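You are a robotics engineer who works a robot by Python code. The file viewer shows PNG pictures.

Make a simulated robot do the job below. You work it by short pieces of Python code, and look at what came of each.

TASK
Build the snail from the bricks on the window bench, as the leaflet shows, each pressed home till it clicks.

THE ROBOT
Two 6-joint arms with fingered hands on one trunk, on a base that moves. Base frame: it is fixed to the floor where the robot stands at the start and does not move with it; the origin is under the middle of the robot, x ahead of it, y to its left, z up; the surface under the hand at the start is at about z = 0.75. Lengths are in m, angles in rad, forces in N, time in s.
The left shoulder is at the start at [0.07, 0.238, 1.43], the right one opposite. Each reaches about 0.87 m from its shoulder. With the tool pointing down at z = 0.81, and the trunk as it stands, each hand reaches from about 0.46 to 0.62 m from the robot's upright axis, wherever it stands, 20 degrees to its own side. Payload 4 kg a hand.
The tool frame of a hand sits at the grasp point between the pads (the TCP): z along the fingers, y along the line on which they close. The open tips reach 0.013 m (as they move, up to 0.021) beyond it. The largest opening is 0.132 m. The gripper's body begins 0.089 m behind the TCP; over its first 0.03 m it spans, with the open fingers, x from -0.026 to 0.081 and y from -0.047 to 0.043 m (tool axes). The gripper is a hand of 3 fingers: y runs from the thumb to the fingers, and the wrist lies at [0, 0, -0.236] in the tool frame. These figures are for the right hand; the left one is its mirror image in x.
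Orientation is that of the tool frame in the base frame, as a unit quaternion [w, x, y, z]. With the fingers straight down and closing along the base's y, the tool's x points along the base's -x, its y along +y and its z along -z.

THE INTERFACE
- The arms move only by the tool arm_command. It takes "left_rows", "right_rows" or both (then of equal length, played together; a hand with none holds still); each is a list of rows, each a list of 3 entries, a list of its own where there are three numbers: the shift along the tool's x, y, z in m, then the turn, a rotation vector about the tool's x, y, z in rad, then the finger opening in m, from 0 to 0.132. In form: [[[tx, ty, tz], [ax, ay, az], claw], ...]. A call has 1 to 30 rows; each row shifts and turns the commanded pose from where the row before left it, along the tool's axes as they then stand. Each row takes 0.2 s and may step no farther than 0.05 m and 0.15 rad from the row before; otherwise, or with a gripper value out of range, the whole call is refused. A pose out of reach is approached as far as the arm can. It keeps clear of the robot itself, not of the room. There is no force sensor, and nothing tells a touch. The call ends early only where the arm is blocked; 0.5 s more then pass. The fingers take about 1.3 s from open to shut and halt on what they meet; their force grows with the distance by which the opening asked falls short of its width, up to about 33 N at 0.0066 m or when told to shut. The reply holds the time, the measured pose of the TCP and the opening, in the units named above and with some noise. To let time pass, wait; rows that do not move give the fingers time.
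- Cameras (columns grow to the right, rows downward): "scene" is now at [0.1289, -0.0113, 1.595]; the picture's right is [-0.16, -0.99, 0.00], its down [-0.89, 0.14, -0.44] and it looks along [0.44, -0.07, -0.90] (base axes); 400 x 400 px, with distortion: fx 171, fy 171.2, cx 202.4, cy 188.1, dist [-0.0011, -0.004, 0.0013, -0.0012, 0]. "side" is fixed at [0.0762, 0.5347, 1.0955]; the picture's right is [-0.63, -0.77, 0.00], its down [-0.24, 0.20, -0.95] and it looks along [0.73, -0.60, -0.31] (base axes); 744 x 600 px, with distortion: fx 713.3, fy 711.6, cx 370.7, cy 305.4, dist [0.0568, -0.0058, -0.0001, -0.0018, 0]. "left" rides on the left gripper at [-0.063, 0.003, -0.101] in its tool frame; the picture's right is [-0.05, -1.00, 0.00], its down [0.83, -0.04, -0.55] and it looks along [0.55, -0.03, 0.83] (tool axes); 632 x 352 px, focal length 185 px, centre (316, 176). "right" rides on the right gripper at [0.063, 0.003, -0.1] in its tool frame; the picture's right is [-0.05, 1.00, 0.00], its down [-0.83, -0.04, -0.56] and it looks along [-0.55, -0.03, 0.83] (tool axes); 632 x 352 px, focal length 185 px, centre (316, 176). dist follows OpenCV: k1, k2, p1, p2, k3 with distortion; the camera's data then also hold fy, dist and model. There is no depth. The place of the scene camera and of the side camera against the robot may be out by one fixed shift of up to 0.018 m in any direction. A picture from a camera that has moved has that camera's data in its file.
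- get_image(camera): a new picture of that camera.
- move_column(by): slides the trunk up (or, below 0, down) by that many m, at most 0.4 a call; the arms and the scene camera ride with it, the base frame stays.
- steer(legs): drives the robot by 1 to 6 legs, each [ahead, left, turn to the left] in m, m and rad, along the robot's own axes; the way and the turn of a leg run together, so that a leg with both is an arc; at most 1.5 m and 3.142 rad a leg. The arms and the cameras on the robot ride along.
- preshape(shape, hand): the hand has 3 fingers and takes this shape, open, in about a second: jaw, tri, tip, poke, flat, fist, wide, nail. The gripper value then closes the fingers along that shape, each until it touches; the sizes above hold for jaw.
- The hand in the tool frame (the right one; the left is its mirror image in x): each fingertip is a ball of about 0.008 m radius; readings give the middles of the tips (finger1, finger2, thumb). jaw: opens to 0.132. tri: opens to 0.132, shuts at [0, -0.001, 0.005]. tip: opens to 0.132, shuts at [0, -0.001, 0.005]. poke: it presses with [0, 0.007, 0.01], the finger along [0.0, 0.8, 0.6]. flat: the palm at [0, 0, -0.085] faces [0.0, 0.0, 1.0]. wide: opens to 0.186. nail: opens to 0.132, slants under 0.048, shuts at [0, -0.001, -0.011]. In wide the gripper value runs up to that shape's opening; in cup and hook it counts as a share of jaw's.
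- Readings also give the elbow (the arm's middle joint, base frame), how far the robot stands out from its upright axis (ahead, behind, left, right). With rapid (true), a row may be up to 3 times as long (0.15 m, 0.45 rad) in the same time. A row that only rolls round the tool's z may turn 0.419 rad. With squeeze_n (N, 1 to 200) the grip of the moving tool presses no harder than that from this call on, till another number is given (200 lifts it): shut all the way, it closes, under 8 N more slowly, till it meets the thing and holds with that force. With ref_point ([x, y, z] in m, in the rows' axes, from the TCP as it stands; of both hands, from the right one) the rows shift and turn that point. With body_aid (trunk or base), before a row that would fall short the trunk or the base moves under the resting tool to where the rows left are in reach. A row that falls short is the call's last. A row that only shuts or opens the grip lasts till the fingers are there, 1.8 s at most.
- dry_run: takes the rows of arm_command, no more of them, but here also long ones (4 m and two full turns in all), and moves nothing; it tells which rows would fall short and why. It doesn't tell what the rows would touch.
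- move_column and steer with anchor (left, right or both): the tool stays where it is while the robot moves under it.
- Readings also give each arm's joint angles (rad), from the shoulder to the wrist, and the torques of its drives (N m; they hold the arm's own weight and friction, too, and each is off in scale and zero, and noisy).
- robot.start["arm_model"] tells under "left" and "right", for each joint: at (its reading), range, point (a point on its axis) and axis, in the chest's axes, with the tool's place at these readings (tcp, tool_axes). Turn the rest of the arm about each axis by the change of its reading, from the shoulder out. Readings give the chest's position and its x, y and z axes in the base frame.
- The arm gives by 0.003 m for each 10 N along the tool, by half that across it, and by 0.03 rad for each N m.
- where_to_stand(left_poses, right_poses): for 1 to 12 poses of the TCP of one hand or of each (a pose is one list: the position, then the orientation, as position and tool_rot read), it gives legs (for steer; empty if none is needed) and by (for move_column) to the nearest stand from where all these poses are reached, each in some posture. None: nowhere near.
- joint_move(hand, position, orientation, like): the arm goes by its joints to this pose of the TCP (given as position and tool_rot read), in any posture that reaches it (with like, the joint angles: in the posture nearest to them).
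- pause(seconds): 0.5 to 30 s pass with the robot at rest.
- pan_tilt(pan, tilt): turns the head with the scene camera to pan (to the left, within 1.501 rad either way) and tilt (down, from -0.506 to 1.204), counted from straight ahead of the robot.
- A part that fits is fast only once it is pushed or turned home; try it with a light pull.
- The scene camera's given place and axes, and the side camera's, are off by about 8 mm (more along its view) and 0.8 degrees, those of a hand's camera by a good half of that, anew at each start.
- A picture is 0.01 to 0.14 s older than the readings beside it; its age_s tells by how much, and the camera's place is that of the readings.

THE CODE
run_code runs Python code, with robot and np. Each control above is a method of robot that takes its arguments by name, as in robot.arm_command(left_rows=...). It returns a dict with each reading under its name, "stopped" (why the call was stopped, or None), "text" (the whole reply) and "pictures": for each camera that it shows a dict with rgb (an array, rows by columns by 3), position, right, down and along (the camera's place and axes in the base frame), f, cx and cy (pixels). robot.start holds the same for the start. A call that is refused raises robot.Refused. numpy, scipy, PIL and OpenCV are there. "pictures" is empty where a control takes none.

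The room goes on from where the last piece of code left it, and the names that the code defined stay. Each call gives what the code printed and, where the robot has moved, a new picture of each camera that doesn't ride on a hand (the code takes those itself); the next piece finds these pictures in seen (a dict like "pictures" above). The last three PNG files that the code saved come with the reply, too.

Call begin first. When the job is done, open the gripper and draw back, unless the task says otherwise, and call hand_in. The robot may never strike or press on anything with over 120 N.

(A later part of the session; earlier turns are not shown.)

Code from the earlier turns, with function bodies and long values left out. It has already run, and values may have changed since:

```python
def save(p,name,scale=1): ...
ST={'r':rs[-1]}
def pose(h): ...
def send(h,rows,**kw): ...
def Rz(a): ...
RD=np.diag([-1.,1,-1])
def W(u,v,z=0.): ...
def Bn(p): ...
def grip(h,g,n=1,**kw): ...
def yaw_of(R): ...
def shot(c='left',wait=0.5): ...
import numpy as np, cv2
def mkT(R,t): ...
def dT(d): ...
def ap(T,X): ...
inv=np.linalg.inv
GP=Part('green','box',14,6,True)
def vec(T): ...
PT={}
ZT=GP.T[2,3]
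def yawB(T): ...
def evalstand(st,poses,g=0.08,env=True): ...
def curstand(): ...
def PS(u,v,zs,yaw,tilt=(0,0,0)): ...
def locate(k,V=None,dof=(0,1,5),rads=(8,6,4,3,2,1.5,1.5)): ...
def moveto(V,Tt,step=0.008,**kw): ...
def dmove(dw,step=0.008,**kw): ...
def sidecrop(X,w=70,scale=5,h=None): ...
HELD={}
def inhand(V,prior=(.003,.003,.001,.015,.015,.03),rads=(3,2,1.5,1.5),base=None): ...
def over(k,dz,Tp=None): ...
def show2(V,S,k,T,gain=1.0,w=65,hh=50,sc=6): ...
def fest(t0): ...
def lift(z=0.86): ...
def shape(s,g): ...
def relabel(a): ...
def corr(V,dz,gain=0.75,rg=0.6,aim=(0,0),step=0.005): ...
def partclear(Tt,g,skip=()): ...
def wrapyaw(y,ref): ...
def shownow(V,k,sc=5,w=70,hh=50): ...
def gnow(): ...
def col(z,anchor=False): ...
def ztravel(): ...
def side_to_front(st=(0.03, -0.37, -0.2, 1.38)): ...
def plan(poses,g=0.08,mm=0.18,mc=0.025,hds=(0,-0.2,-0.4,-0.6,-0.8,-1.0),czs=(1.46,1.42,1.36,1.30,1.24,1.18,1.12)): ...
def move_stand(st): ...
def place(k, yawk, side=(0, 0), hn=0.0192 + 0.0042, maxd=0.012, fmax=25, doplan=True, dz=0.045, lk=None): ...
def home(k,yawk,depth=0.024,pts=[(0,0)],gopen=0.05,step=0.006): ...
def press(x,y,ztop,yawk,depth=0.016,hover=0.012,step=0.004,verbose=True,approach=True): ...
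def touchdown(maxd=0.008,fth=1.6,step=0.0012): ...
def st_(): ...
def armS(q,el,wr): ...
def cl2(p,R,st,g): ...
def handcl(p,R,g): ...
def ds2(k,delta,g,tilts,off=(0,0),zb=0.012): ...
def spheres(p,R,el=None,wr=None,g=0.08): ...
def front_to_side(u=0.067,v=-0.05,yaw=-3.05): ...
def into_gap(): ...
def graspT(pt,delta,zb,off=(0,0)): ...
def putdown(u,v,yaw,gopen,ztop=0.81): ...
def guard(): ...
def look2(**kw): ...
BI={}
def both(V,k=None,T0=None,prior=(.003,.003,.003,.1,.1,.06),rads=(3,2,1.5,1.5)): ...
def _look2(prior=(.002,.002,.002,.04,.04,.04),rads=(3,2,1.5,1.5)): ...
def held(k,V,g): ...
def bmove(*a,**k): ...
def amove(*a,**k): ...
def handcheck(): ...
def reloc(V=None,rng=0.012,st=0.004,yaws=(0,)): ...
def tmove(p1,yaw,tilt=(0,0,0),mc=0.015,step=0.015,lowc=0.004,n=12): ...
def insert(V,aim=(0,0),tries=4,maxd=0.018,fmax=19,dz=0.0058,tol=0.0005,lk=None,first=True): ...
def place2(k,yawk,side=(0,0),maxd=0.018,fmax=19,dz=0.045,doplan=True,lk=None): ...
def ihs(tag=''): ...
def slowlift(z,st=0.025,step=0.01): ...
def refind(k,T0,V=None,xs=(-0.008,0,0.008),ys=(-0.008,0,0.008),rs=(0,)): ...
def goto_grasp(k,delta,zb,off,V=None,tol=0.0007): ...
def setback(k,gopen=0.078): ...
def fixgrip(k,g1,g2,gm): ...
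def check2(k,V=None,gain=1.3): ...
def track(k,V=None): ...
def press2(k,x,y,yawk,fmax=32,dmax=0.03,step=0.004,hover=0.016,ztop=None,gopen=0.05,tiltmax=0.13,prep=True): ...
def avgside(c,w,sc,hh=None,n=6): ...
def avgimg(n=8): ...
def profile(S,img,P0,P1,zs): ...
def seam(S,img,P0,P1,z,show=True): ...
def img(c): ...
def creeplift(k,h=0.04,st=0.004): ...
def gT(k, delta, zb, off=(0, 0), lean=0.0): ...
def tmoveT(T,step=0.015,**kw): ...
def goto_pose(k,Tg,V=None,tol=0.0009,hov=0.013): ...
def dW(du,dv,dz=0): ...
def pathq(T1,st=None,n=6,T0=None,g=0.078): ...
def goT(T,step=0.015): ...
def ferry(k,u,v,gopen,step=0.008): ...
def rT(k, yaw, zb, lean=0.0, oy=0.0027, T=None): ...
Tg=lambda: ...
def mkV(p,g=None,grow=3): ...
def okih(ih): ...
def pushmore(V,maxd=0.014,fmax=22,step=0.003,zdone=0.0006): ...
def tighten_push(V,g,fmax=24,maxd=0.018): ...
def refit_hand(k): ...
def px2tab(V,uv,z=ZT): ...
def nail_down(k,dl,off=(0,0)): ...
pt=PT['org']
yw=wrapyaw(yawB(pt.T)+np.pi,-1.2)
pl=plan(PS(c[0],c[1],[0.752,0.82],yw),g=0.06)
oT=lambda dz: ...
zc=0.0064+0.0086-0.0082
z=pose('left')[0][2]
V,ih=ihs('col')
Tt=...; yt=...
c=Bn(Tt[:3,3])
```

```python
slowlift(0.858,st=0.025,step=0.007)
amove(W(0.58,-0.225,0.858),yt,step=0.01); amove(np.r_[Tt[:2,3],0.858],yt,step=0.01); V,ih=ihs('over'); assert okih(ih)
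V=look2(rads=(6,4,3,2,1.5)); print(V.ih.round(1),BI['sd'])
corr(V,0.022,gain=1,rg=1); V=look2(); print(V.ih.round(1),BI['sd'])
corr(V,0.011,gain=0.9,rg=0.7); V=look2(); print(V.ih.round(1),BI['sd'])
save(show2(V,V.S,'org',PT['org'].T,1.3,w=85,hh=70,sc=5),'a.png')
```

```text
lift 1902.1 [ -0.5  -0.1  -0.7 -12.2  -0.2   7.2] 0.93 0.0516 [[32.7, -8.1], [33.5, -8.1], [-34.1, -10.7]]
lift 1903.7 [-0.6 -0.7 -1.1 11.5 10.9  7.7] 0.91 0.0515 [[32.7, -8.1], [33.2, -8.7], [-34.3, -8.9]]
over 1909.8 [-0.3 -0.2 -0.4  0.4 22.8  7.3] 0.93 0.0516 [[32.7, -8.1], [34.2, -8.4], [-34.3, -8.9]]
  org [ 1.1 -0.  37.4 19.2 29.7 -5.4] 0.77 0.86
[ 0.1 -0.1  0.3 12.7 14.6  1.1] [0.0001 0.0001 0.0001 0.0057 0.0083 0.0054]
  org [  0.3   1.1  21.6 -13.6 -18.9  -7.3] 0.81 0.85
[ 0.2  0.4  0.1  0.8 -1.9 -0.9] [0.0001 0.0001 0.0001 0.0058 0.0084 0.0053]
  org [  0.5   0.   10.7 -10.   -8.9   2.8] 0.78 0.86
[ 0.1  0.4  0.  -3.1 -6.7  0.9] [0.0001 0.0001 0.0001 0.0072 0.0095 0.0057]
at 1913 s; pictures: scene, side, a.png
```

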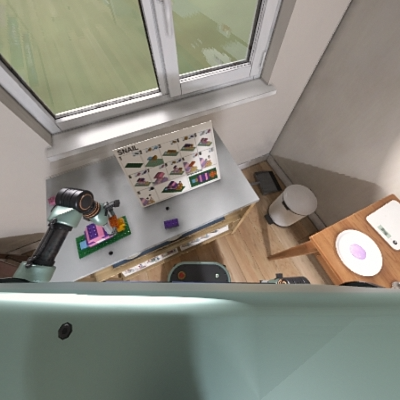

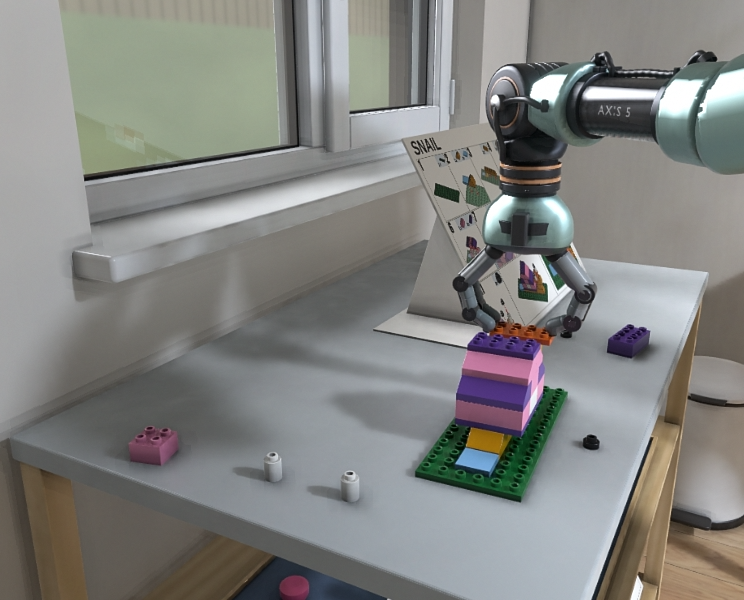

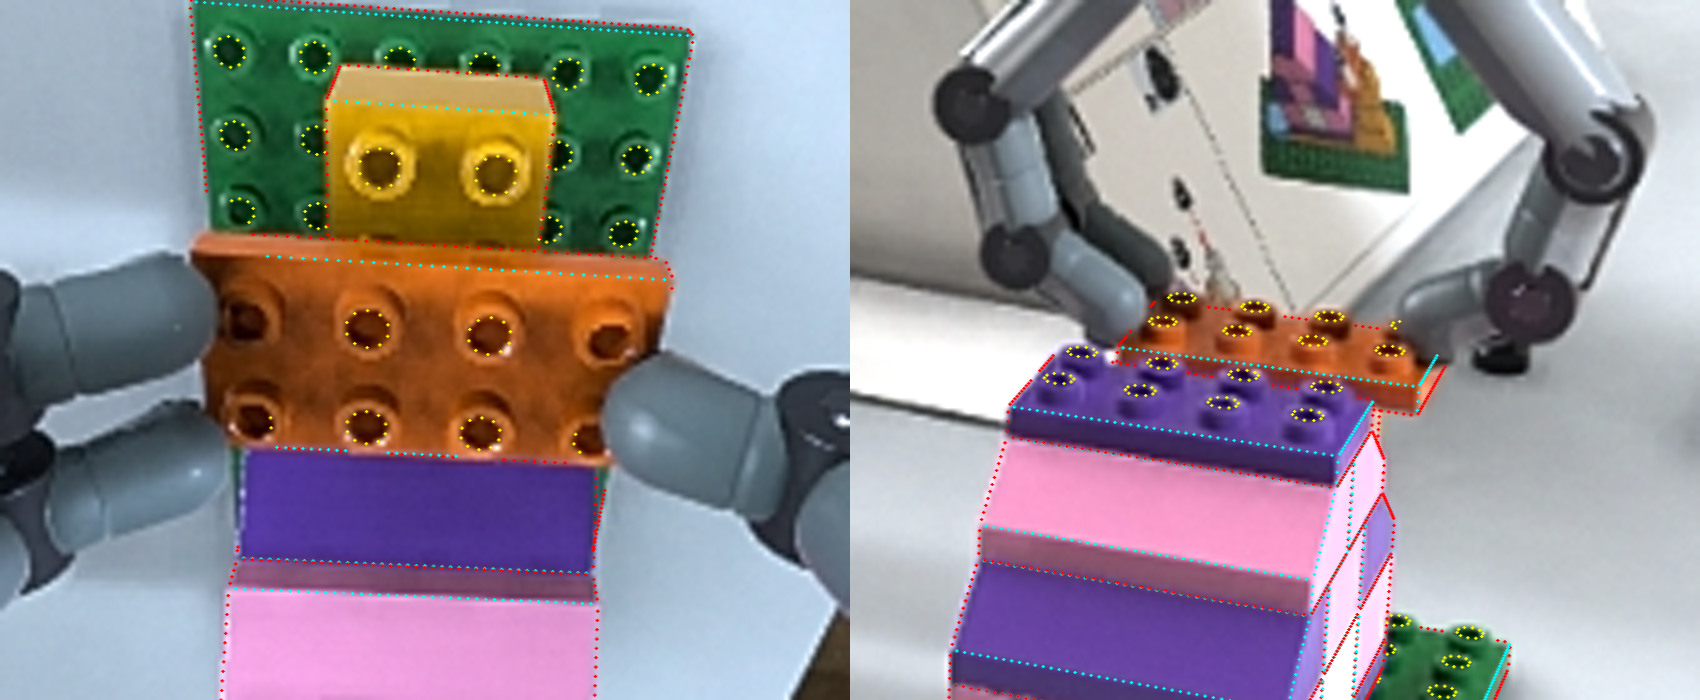

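```python
V=insert(V,maxd=0.008,fmax=5.5)
save(show2(V,V.S,'org',PT['org'].T,1.3,w=85,hh=70,sc=5),'a.png'); print(V.err*1000,V.F)
```

```text
org [-0.4 -0.1  6.   4.3  8.3  2.5] 0.85 0.86
  org [-0.4  0.2  4.4  4.8  7.8  3.4] 0.83 0.86
    d 2 F 0.9
  org [-0.1  0.1  3.3  4.3  9.4  0.8] 0.85 0.86
    d 4 F 2.1
  org [-0.1  0.1  3.1  7.7  9.3 -1.5] 0.82 0.86
    d 6 F 4.7
  org [-0.1  0.1  2.8  4.4  8.9  0.8] 0.84 0.86
    d 8 F 5.9
[-0.1039  0.1462  2.7848  4.3551  8.9011  0.8066] 5.930661003884688
at 1918 s; pictures: scene, side, a.png
```

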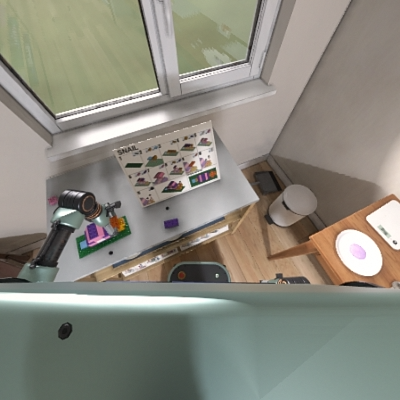

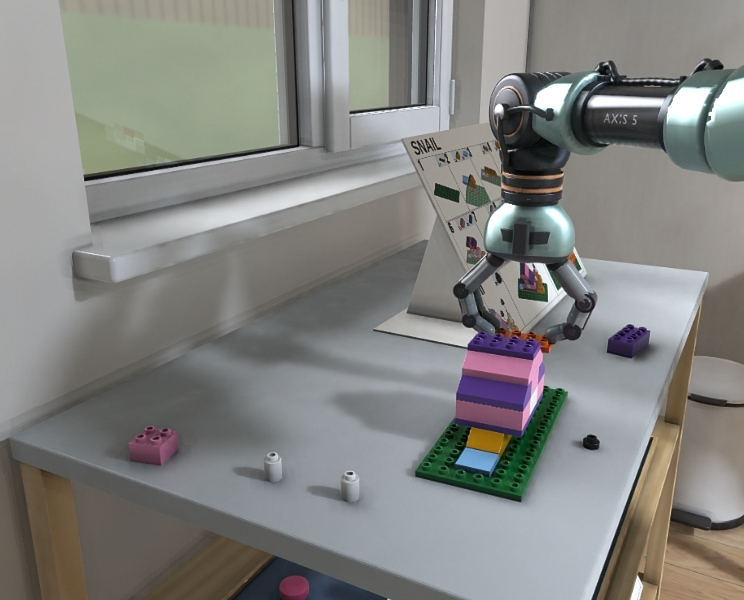

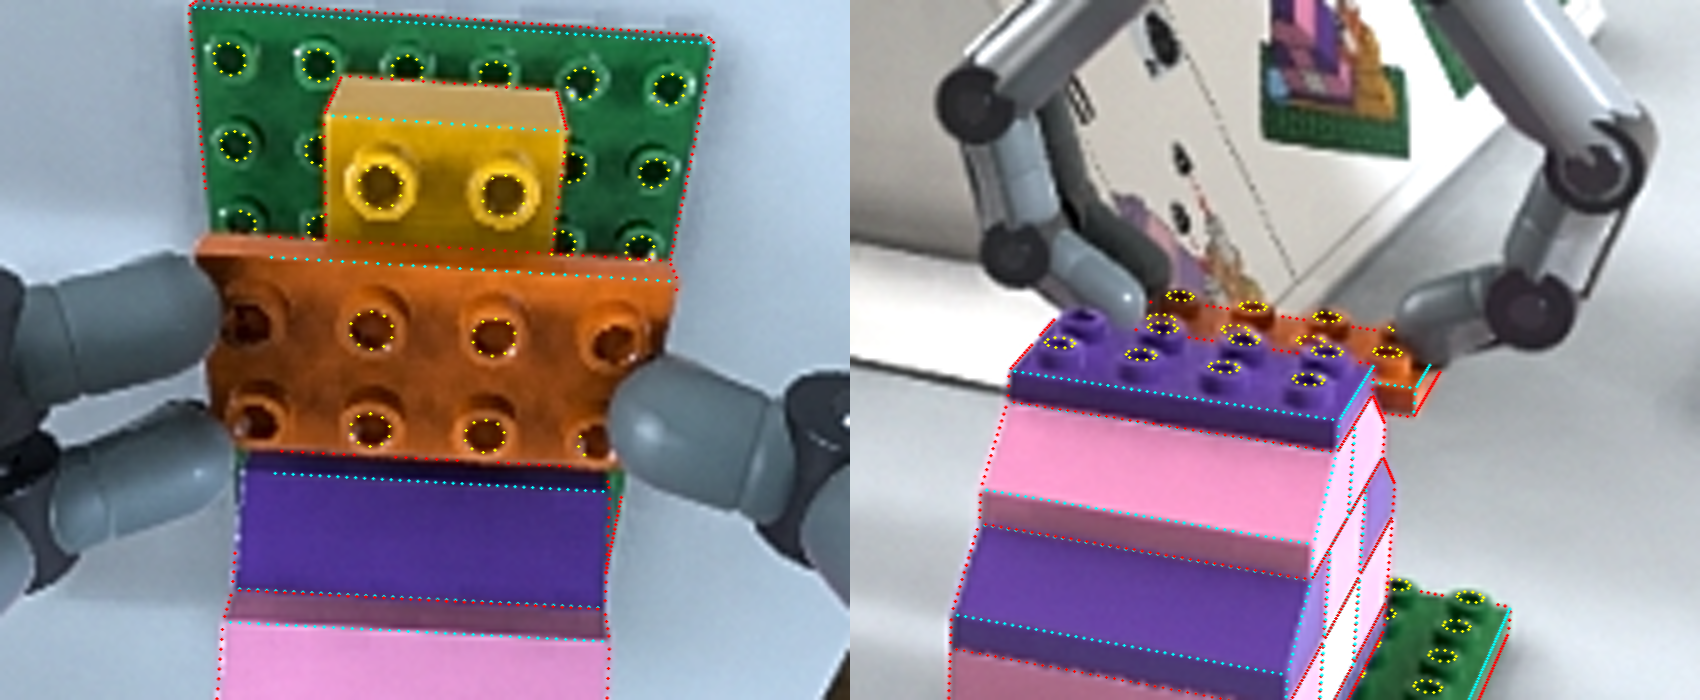

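```python
t0=V.t0
for i in range(5):
    dmove([0,0,-0.002],0.002); V=look2(); F=fest(t0); print('F',round(F,1))
    if (V.err[2]<0.0004 and F>12) or F>16 or np.abs(V.err[3:5]).max()>0.08: break
save(show2(V,V.S,'org',PT['org'].T,1.3,w=85,hh=70,sc=5),'a.png'); print(V.err*1000,F)
```

```text
org [-0.1  0.2  0.7 17.6  9.5 -0. ] 0.84 0.86
F 8.2
  org [ 0.1  0.2  0.2 15.7  7.3  0.6] 0.82 0.86
F 7.7
  org [ 0.1  0.2  0.1 10.8  9.5 -2.9] 0.83 0.86
F 11.7
  org [ 0.1  0.2  0.  10.3 11.9 -3.3] 0.83 0.86
F 13.7
[ 0.0774  0.1993  0.0494 10.3285 11.8937 -3.2563] 13.662964371633395
at 1923 s; pictures: scene, side, a.png
```

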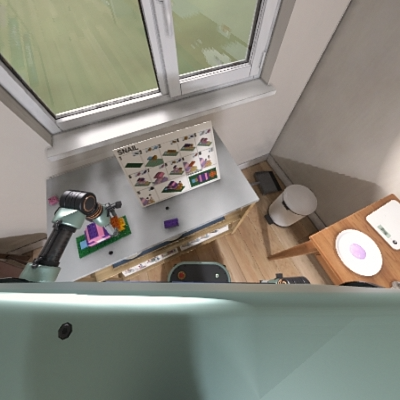

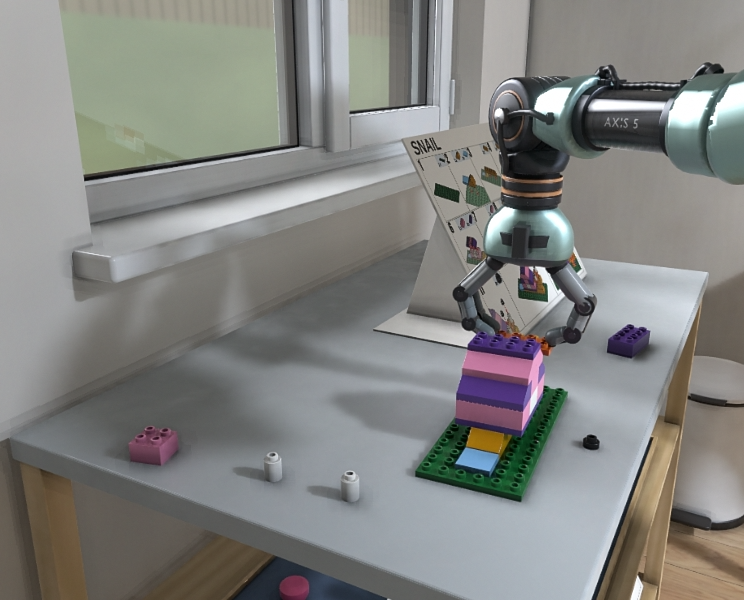

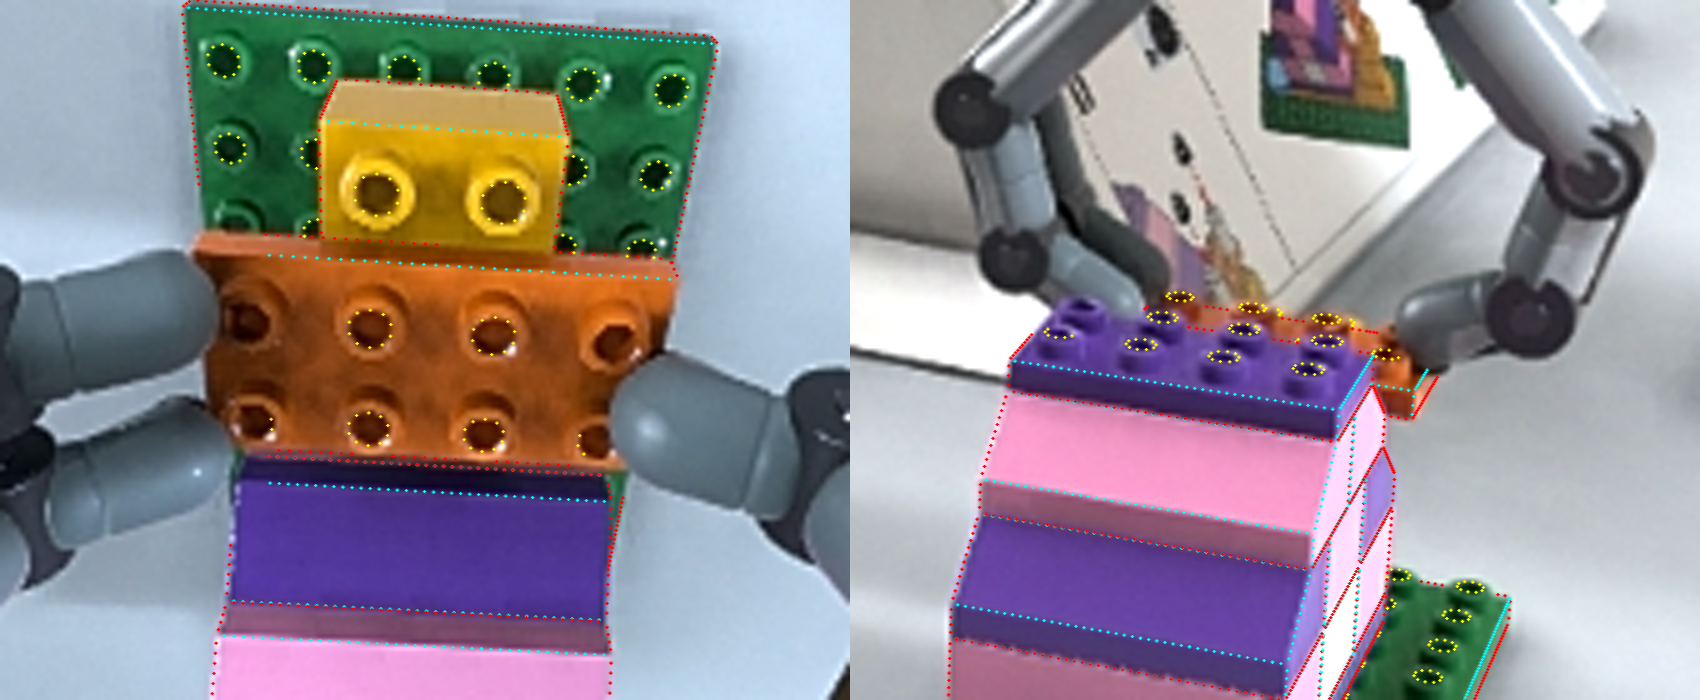

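```python
dmove([0,0,0.0065],0.002); st_()
send('left',[[[0,0,-0.001],[0,0,0],0.057],[[0,0,-0.002],[0,0,0],0.057],[[0,0,0],[0,0,0],0.057],[[0,0,0],[0,0,0],0.057]],squeeze_n=200); st_(); HELD.clear()
dmove([0,0,0.02],0.005); V=check2('org'); assert V.inl>0.6
dmove([0,0,0.07],0.015); shape('jaw',0.02); grip('left',0.0)
V=home('org',-1,depth=0.016,pts=[(0,0)],step=0.004); V2=check2('org'); save(V2.img,'a.png'); save(V.side,'b.png'); print(V2.err*1000,Bn(GP.T[:3,3]),yawB(GP.T))
```

```text
w 0.0517 F 6.4 z 69.0 [[33.2, -6.9], [34.2, -8.4], [-34.7, -10.2]]
  w 0.056 F 5.9 z 71.9 [[35.2, -3.8], [36.1, -4.9], [-36.1, -8.2]]
org plate [ 0.  -0.7  0.7 -2.8] 0.9
  org [ 0.1 -0.2 -0.  21.2 14.3 -1. ] 0.85 0.86
  org [ 0.1 -0.2  0.  21.7 14.  -1.1] 0.86 0.86
  org [ 0.1 -0.2  0.  22.1 14.  -1.3] 0.85 0.86
  press  | d4 [ 0.4 -1.5 -1.3] F5 | d8 [ 0.4 -0.7 -1.2] F14 | d12 [ 0.4 -0.3 -1.7] F20 | d16 [ 0.5  0.  -2.4] F28
org plate [ 0.8  0.4  1.  -1.5] 0.9
  org [ 0.2 -0.1  0.   5.  11.6 -0.1] 0.86 0.85
org plate [ 0.   0.   1.  -0.2] 0.9
  org [ 0.2 -0.1  0.   5.6 10.9 -0.3] 0.85 0.85
  org [ 0.2 -0.1  0.   5.8 11.4 -0.4] 0.85 0.85
  org [ 0.2 -0.1  0.   5.5 11.4 -0.3] 0.85 0.86
[ 0.1613 -0.0673  0.031   5.5832 10.8988 -0.2634] [ 0.4713 -0.1563  0.7508] -1.4675102177170256
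at 1950 s; pictures: scene, side, a.png, b.png
```

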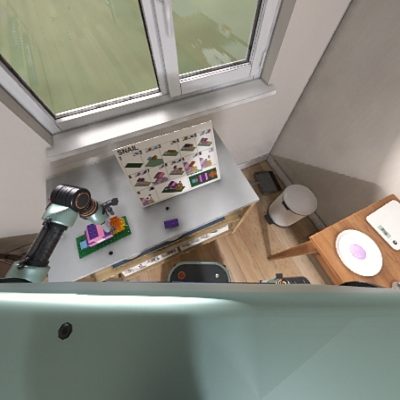

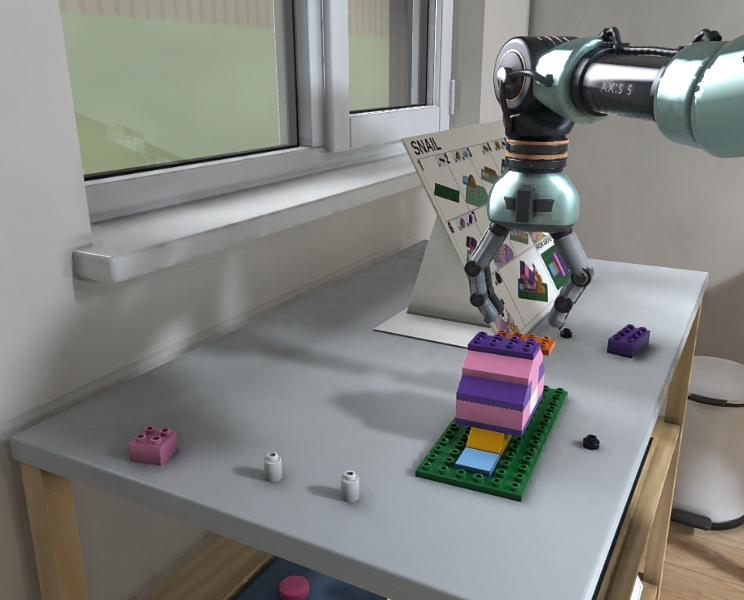

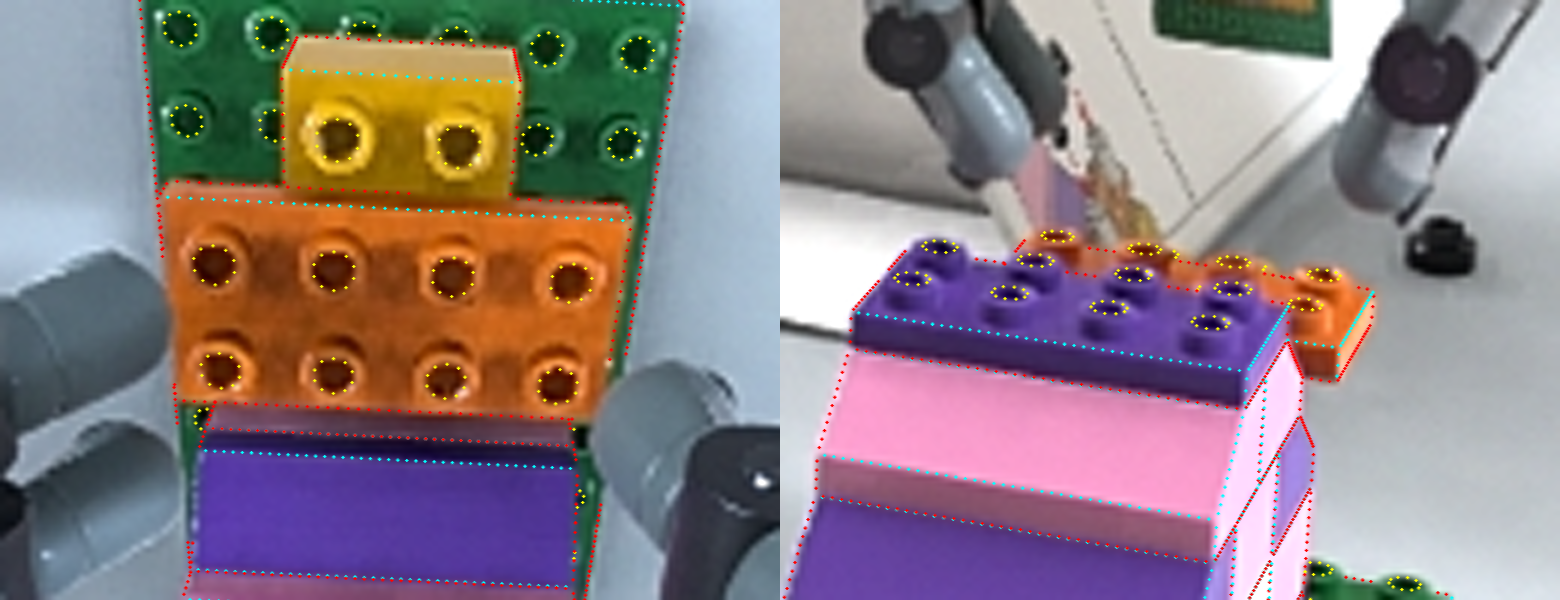

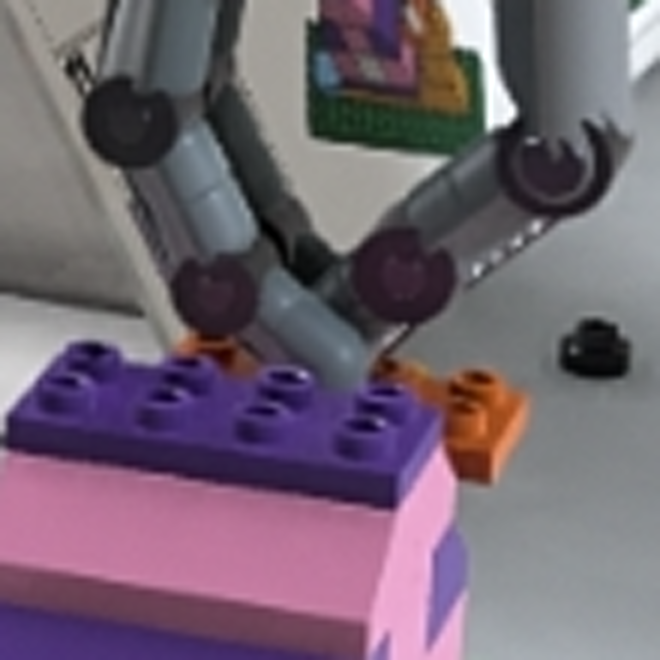

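```python
ZSAFE=0.895; grip('left',0.032); lift(0.895); pt=PT['wra']; c=Bn(pt.T[:3,3])
print(evalstand(curstand(),PS(c[0],c[1],[0.765,0.88],-1.47),0.032)[:2])
pl=plan(PS(c[0],c[1],[0.765,0.87],-1.47)+PS(0.48,-0.245,[0.83,0.89],-1.47),g=0.032); print(pl); move_stand(pl[0])
amove(W(0.56,-0.04,0.89),-1.47); amove(np.r_[pt.T[:2,3],0.86],-1.47); amove(np.r_[pt.T[:2,3],0.81],-1.47)
Tg=lambda:rT('wra',-1.47,0.012,0.0,oy=0.0035)
V=goto_pose('wra',Tg,hov=0.02,tol=0.0006)
grip('left',0.018,squeeze_n=200); grip('left',0.010); print(ST['r']['left_grip_width'])
grip('left',0.004); send('left',[[[0,0,0],[0,0,0],0.004]]*2); print(ST['r']['left_grip_width'],ST['r']['left_fingertips'])
V=mkV(shot(),0.006); held('wra',V,0.006); V=mkV(shot(),0.006); V=locate('wra',V,rads=(3,2,1.5,1.5)); held('wra',V,0.006); print(HELD['T'][:3,3]*1000)
save(shownow(V,'wra',sc=7,w=55,hh=45),'a.png')
```

```text
(-1, -1)
(array([-0.0094, -0.42  , -0.397 ,  1.3618]), np.float64(0.20575025390717716), np.float64(0.1030383671081849))
base [-0.0112 -0.4198 -0.397 ]
stand [-0.0112 -0.4198 -0.397   1.3619] tcp [ 0.4361 -0.2236  0.8933]
wra moved [ 0.5  0.1  0.   0.   0.  -0. ] 105 0.91 0.2
wra moved [-0.5  0.2  0.   0.   0.  -0. ] 105 0.85 0.17
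wra moved [-0.1  0.6  0.   0.   0.  -0. ] 102 0.83 0.23
  grasp err [ 1.3  0.9 -0.3 -3.1  2.7 -0.8]
wra moved [-0.1  0.4  0.   0.   0.  -0. ] 102 0.86 0.27
  grasp err [ 1.   0.1  1.1  1.7 -3.  -1.3]
wra moved [ 0.4 -1.4  0.   0.   0.  -0. ] 102 0.9 0.16
  grasp err [-0.3  0.5  0.4  0.3 -3.9 -1.5]
0.0114
0.0097 [[-0.0122, 0.0093, 0.0039], [0.0124, 0.0096, 0.0038], [0.0005, -0.0046, 0.0002]]
wra moved [ 0.1 -0.9  0.   0.   0.  -0. ] 70 0.46 0.45
[-2.1224  3.015  17.8885]
at 1971 s; pictures: scene, side, a.png
```

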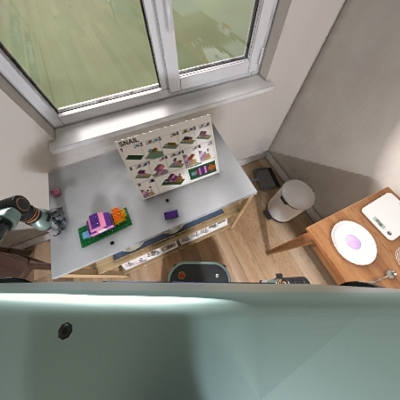

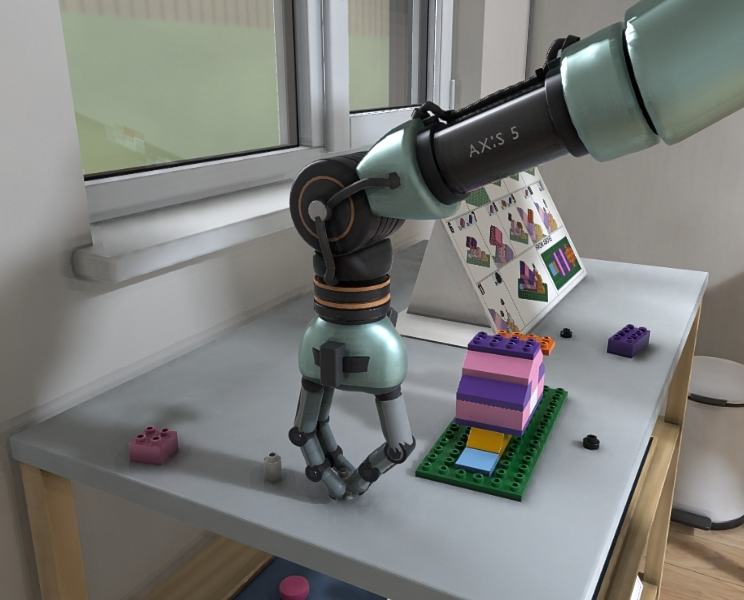

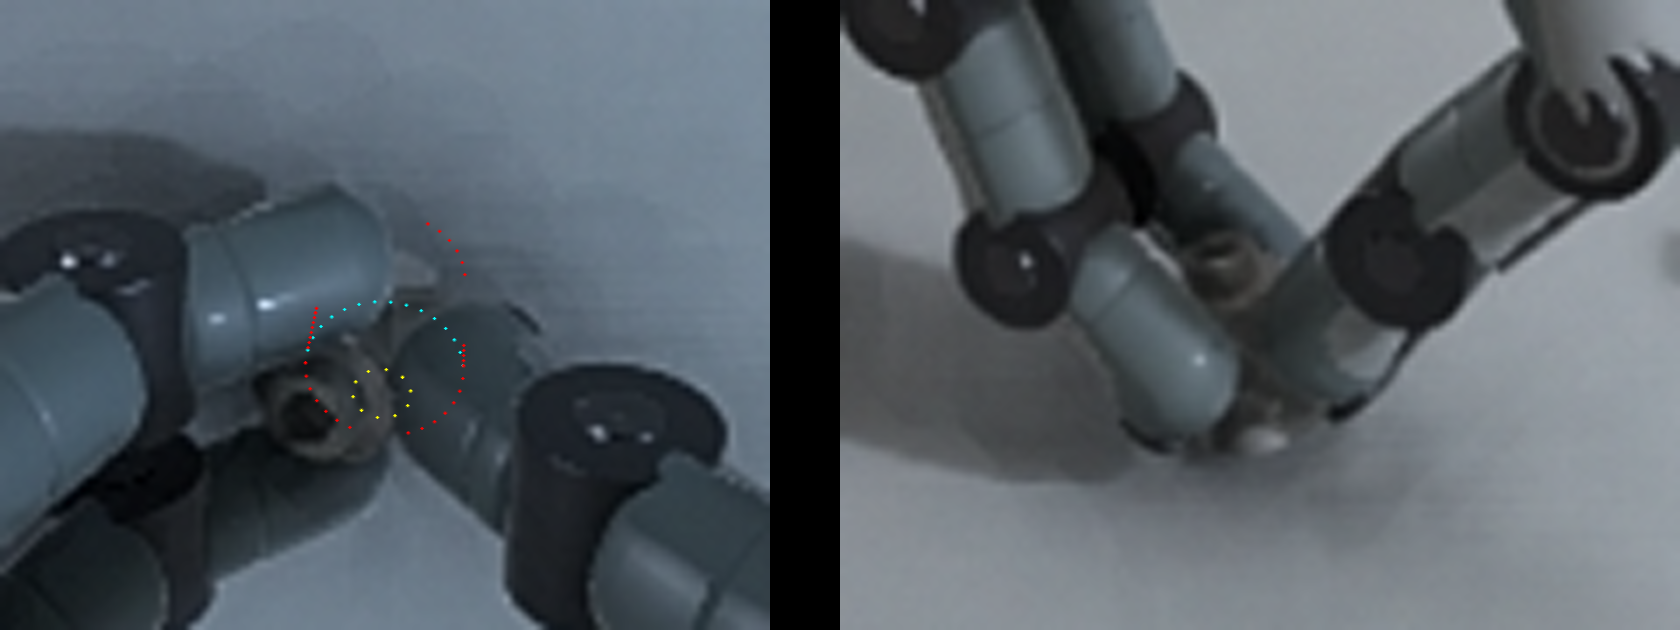

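```python
ims=[]; c0=PT['wra'].T[:3,3].copy()
def snap(c,sc=5,w=45,hh=36,gain=1.5):
    V=mkV(shot(),gnow()); u,v=V.pj((c+[0,0,0.008])[None])[0].astype(int)
    a=cv2.resize(V.p['rgb'][v-hh:v+hh,u-w:u+w],None,fx=sc,fy=sc,interpolation=cv2.INTER_CUBIC); b=sidecrop(c+[0,0,0.012],w,sc,hh)
    return np.clip(np.vstack([a,b])*gain,0,255).astype(np.uint8)
for g in (0.010,0.016,0.026):
    send('left',[[[0,0,0],[0,0,0],g]]*2); print(g,ST['r']['left_grip_width'],ST['r']['left_fingertips']); ims.append(snap(c0))
HELD.clear(); save(np.hstack(ims),'a.png')
```

```text
0.01 0.0107 [[-0.0129, 0.0122, 0.005], [0.012, 0.0125, 0.0051], [-0.0005, -0.0153, 0.0047]]
0.016 0.0147 [[-0.0123, 0.0159, 0.0063], [0.0122, 0.015, 0.0051], [-0.0003, -0.0172, 0.004]]
0.026 0.0253 [[-0.0119, 0.0207, 0.0069], [0.0125, 0.0212, 0.0049], [0.0004, -0.0217, 0.0043]]
at 1975 s; pictures: scene, side, a.png
```

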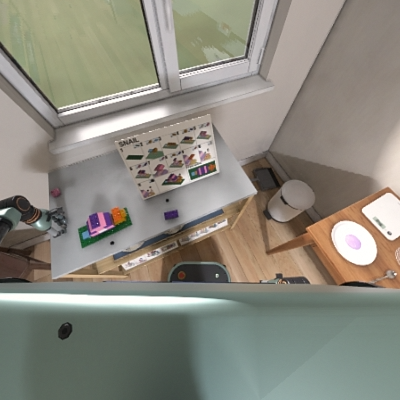

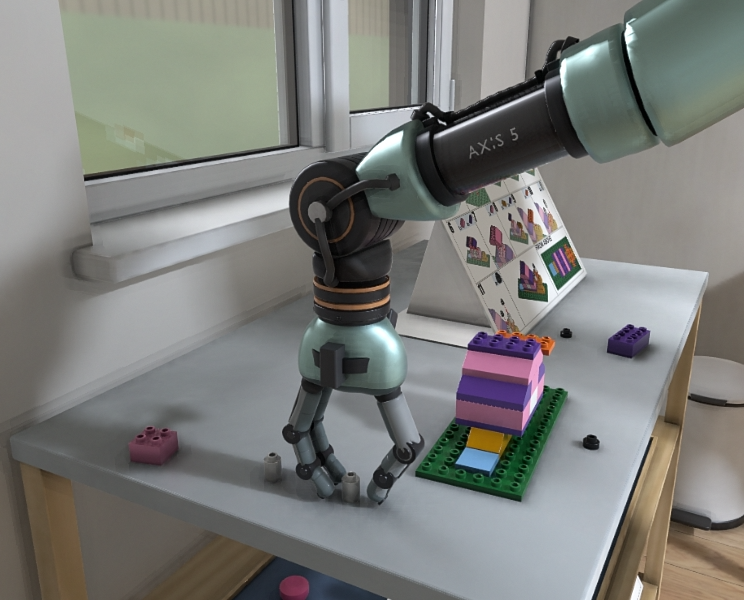

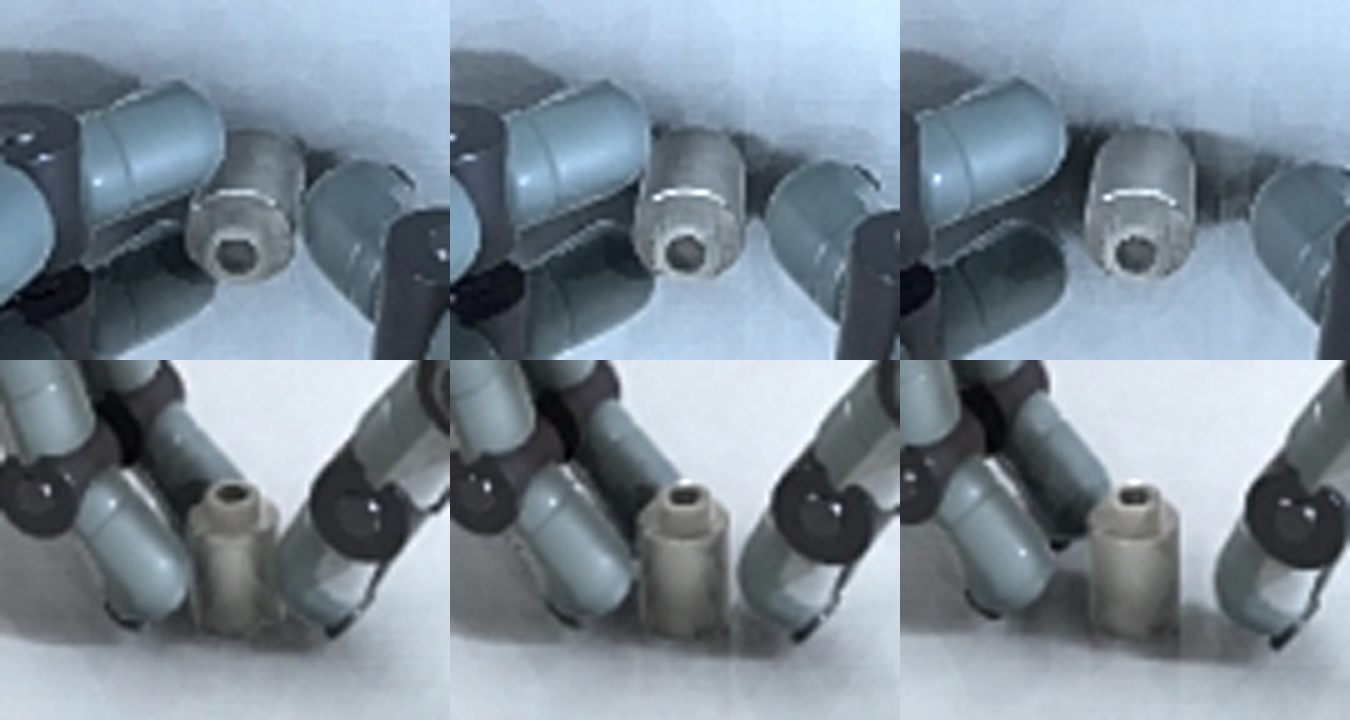

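```python
Tg=lambda:rT('wra',-1.47,0.0118,0.0,oy=0.0028)
V=locate('wra')
for i in range(4):
    e=vec(inv(V.tool)@Tg()); print((e*1000).round(1))
    if abs(e[0])<0.0005 and abs(e[1])<0.0008 and abs(e[2])<0.001: break
    moveto(V,V.tool@dT(e*0.7)); V=locate('wra',rads=(3,2,1.5,1.5))
Tpre=inv(V.tool)@PT['wra'].T; print(Tpre[:3,3]*1000)
grip('left',0.016); grip('left',0.0105); send('left',[[[0,0,0],[0,0,0],0.0068]]*3); print(ST['r']['left_grip_width'],ST['r']['left_fingertips'])
V=mkV(shot(),0.007); held('wra',V,0.007); V=mkV(shot(),0.007); V=locate('wra',V,rads=(3,2,1.5,1.5)); held('wra',V,0.007); print(HELD['T'][:3,3]*1000)
ims=[snap(PT['wra'].T[:3,3])]
dmove([0,0,0.004],0.002); V,ih=ihs('4'); ims.append(snap(PT['wra'].T[:3,3]))
send('left',[[[0,0,0],[0,0,0],0.0068]]*20); V,ih=ihs('wait'); ims.append(snap(PT['wra'].T[:3,3])); save(np.hstack(ims),'a.png')
```

```text
wra moved [-2.7  0.7  0.   0.   0.  -0. ] 102 0.91 0.2
[ 0.5 -0.3  0.7  0.2 -4.  -1.7]
[ 0.4272  2.538  17.2825]
0.0073 [[-0.012, 0.0098, 0.0037], [0.0121, 0.0103, 0.0041], [-0.0002, -0.0094, 0.0025]]
wra moved [ 1.5  1.2  0.   0.   0.  -0. ] 62 0.61 0.51
[ 0.8348  4.5789 17.5966]
4 1981.4 [ -0.2  -0.2  -0.8 -11.8   5.9   0.2] 0.81 0.0049 [[11.0, 5.7], [10.1, 5.5], [-10.9, 3.9]]
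wait 1986.6 [ -1.   -1.2  -1.  -35.7  29.6   0.1] 0.81 0.0059 [[11.0, 5.7], [10.1, 5.5], [-11.6, 3.7]]
at 1987 s; pictures: scene, side, a.png
```

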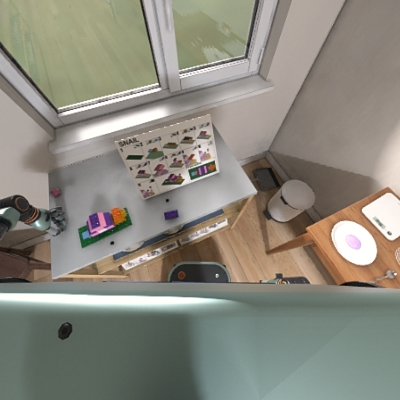

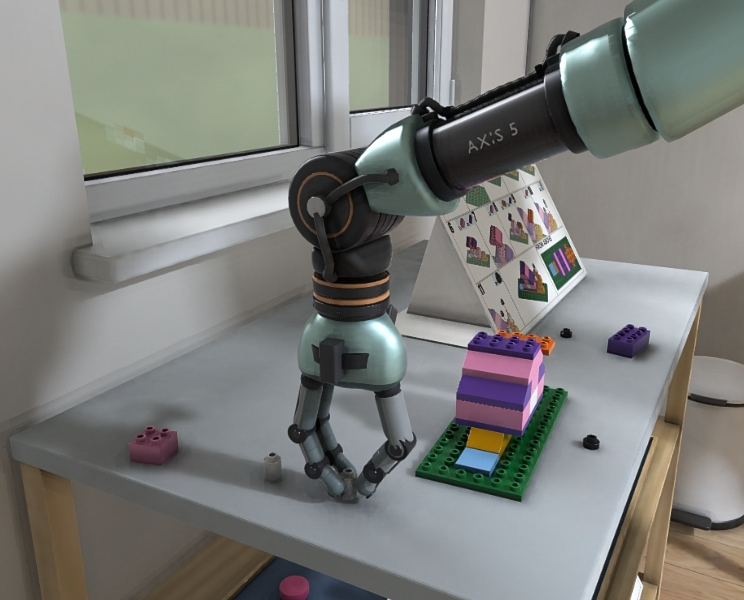

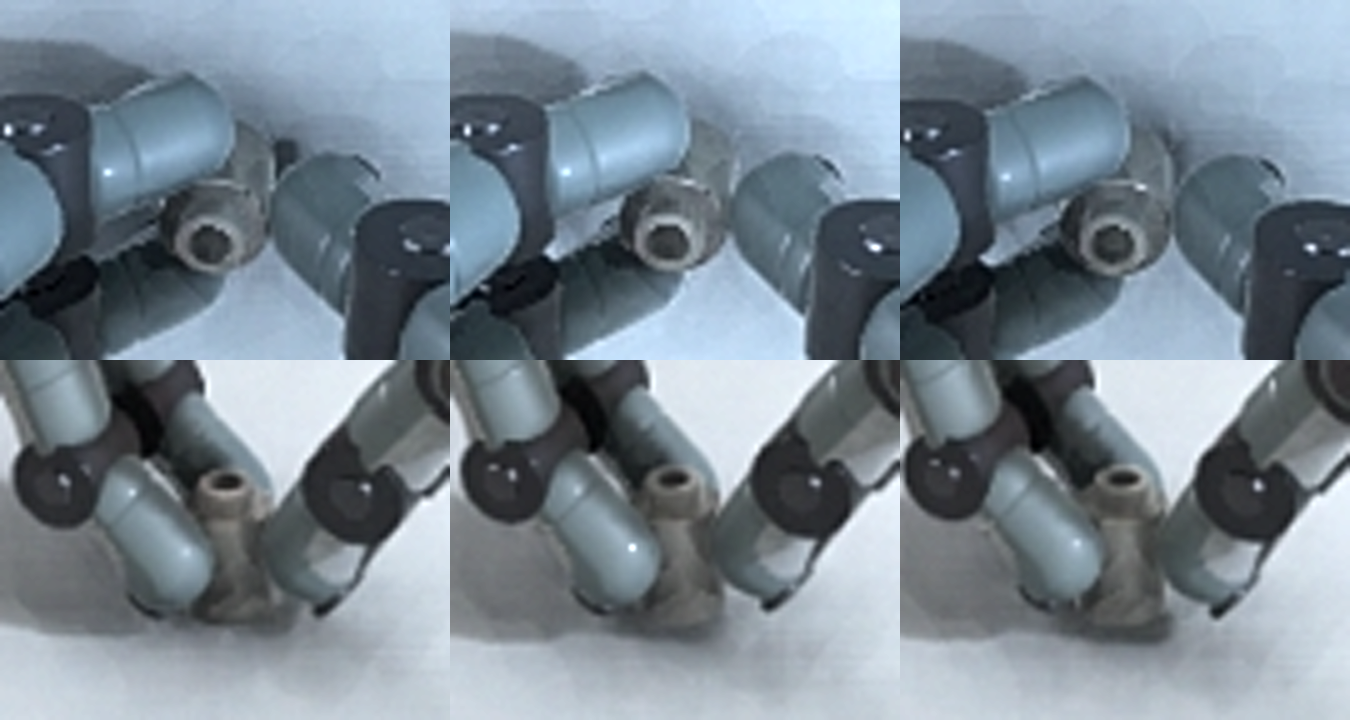

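```python
def studpx(V):
    pt=PT[HELD['k']]; uv=V.pj(ap(pt.T,np.array([[0,0,pt.h+0.0042],[0,0,0]]))); return uv.round(2).tolist()
def ihr(tag=''):
    # in-hand fit of a round, with the depth held by a prior on the first pose
    V=mkV(shot(),HELD['g']); ih=inhand(V,(.0012,.0012,.0012,.08,.08,.05),rads=(3,2,1.5,1.5),base=HELD['T0']); r=ST['r']
    ax=HELD['T'][:3,2]; print(tag,round(r['time'],1),'pos',(HELD['T'][:3,3]*1000).round(1),'axis',ax[:2].round(3),ih[1],r['left_grip_width'],studpx(V)[0]); return V,ih
V,ih=ihr('now'); ims=[]
for d in [dW(0.0,-0.0,0.004),dW(0.025,-0.03,0),dW(0.02,-0.03,0),dW(0.0,-0.03,0.004),dW(0,-0.03,0.004),dW(0,0,0.008)]:
    dmove(d,0.006); V,ih=ihr('mv')
    if ih[1]<0.55: break
print(Bn(PT['wra'].T[:3,3])-[0,0,ZT]); save(snap(PT['wra'].T[:3,3],sc=7),'a.png')
```

```text
now 1987.7 pos [ 1.   4.3 17.8] axis [-0.025 -0.007] 0.89 0.0059 [301.45, 175.7]
mv 1988.6 pos [ 1.1  4.3 17.9] axis [-0.029  0.001] 0.86 0.0059 [301.23, 175.64]
mv 1990.8 pos [ 1.   4.3 17.8] axis [-0.033 -0.007] 0.82 0.0059 [301.44, 175.51]
mv 1993.0 pos [ 0.9  4.  17.8] axis [-0.03   0.004] 0.83 0.0059 [301.48, 175.52]
mv 1995.2 pos [ 0.9  4.5 18.3] axis [ 0.002 -0.022] 0.74 0.0038 [301.74, 176.0]
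mv 1997.2 pos [ 0.8  4.3 18.2] axis [-0.001 -0.011] 0.74 0.0038 [301.68, 175.93]
mv 1998.6 pos [ 0.8  4.3 18.2] axis [-0.001 -0.01 ] 0.74 0.0038 [301.64, 175.96]
[ 0.5861 -0.1015  0.0234]
at 1999 s; pictures: scene, side, a.png
```

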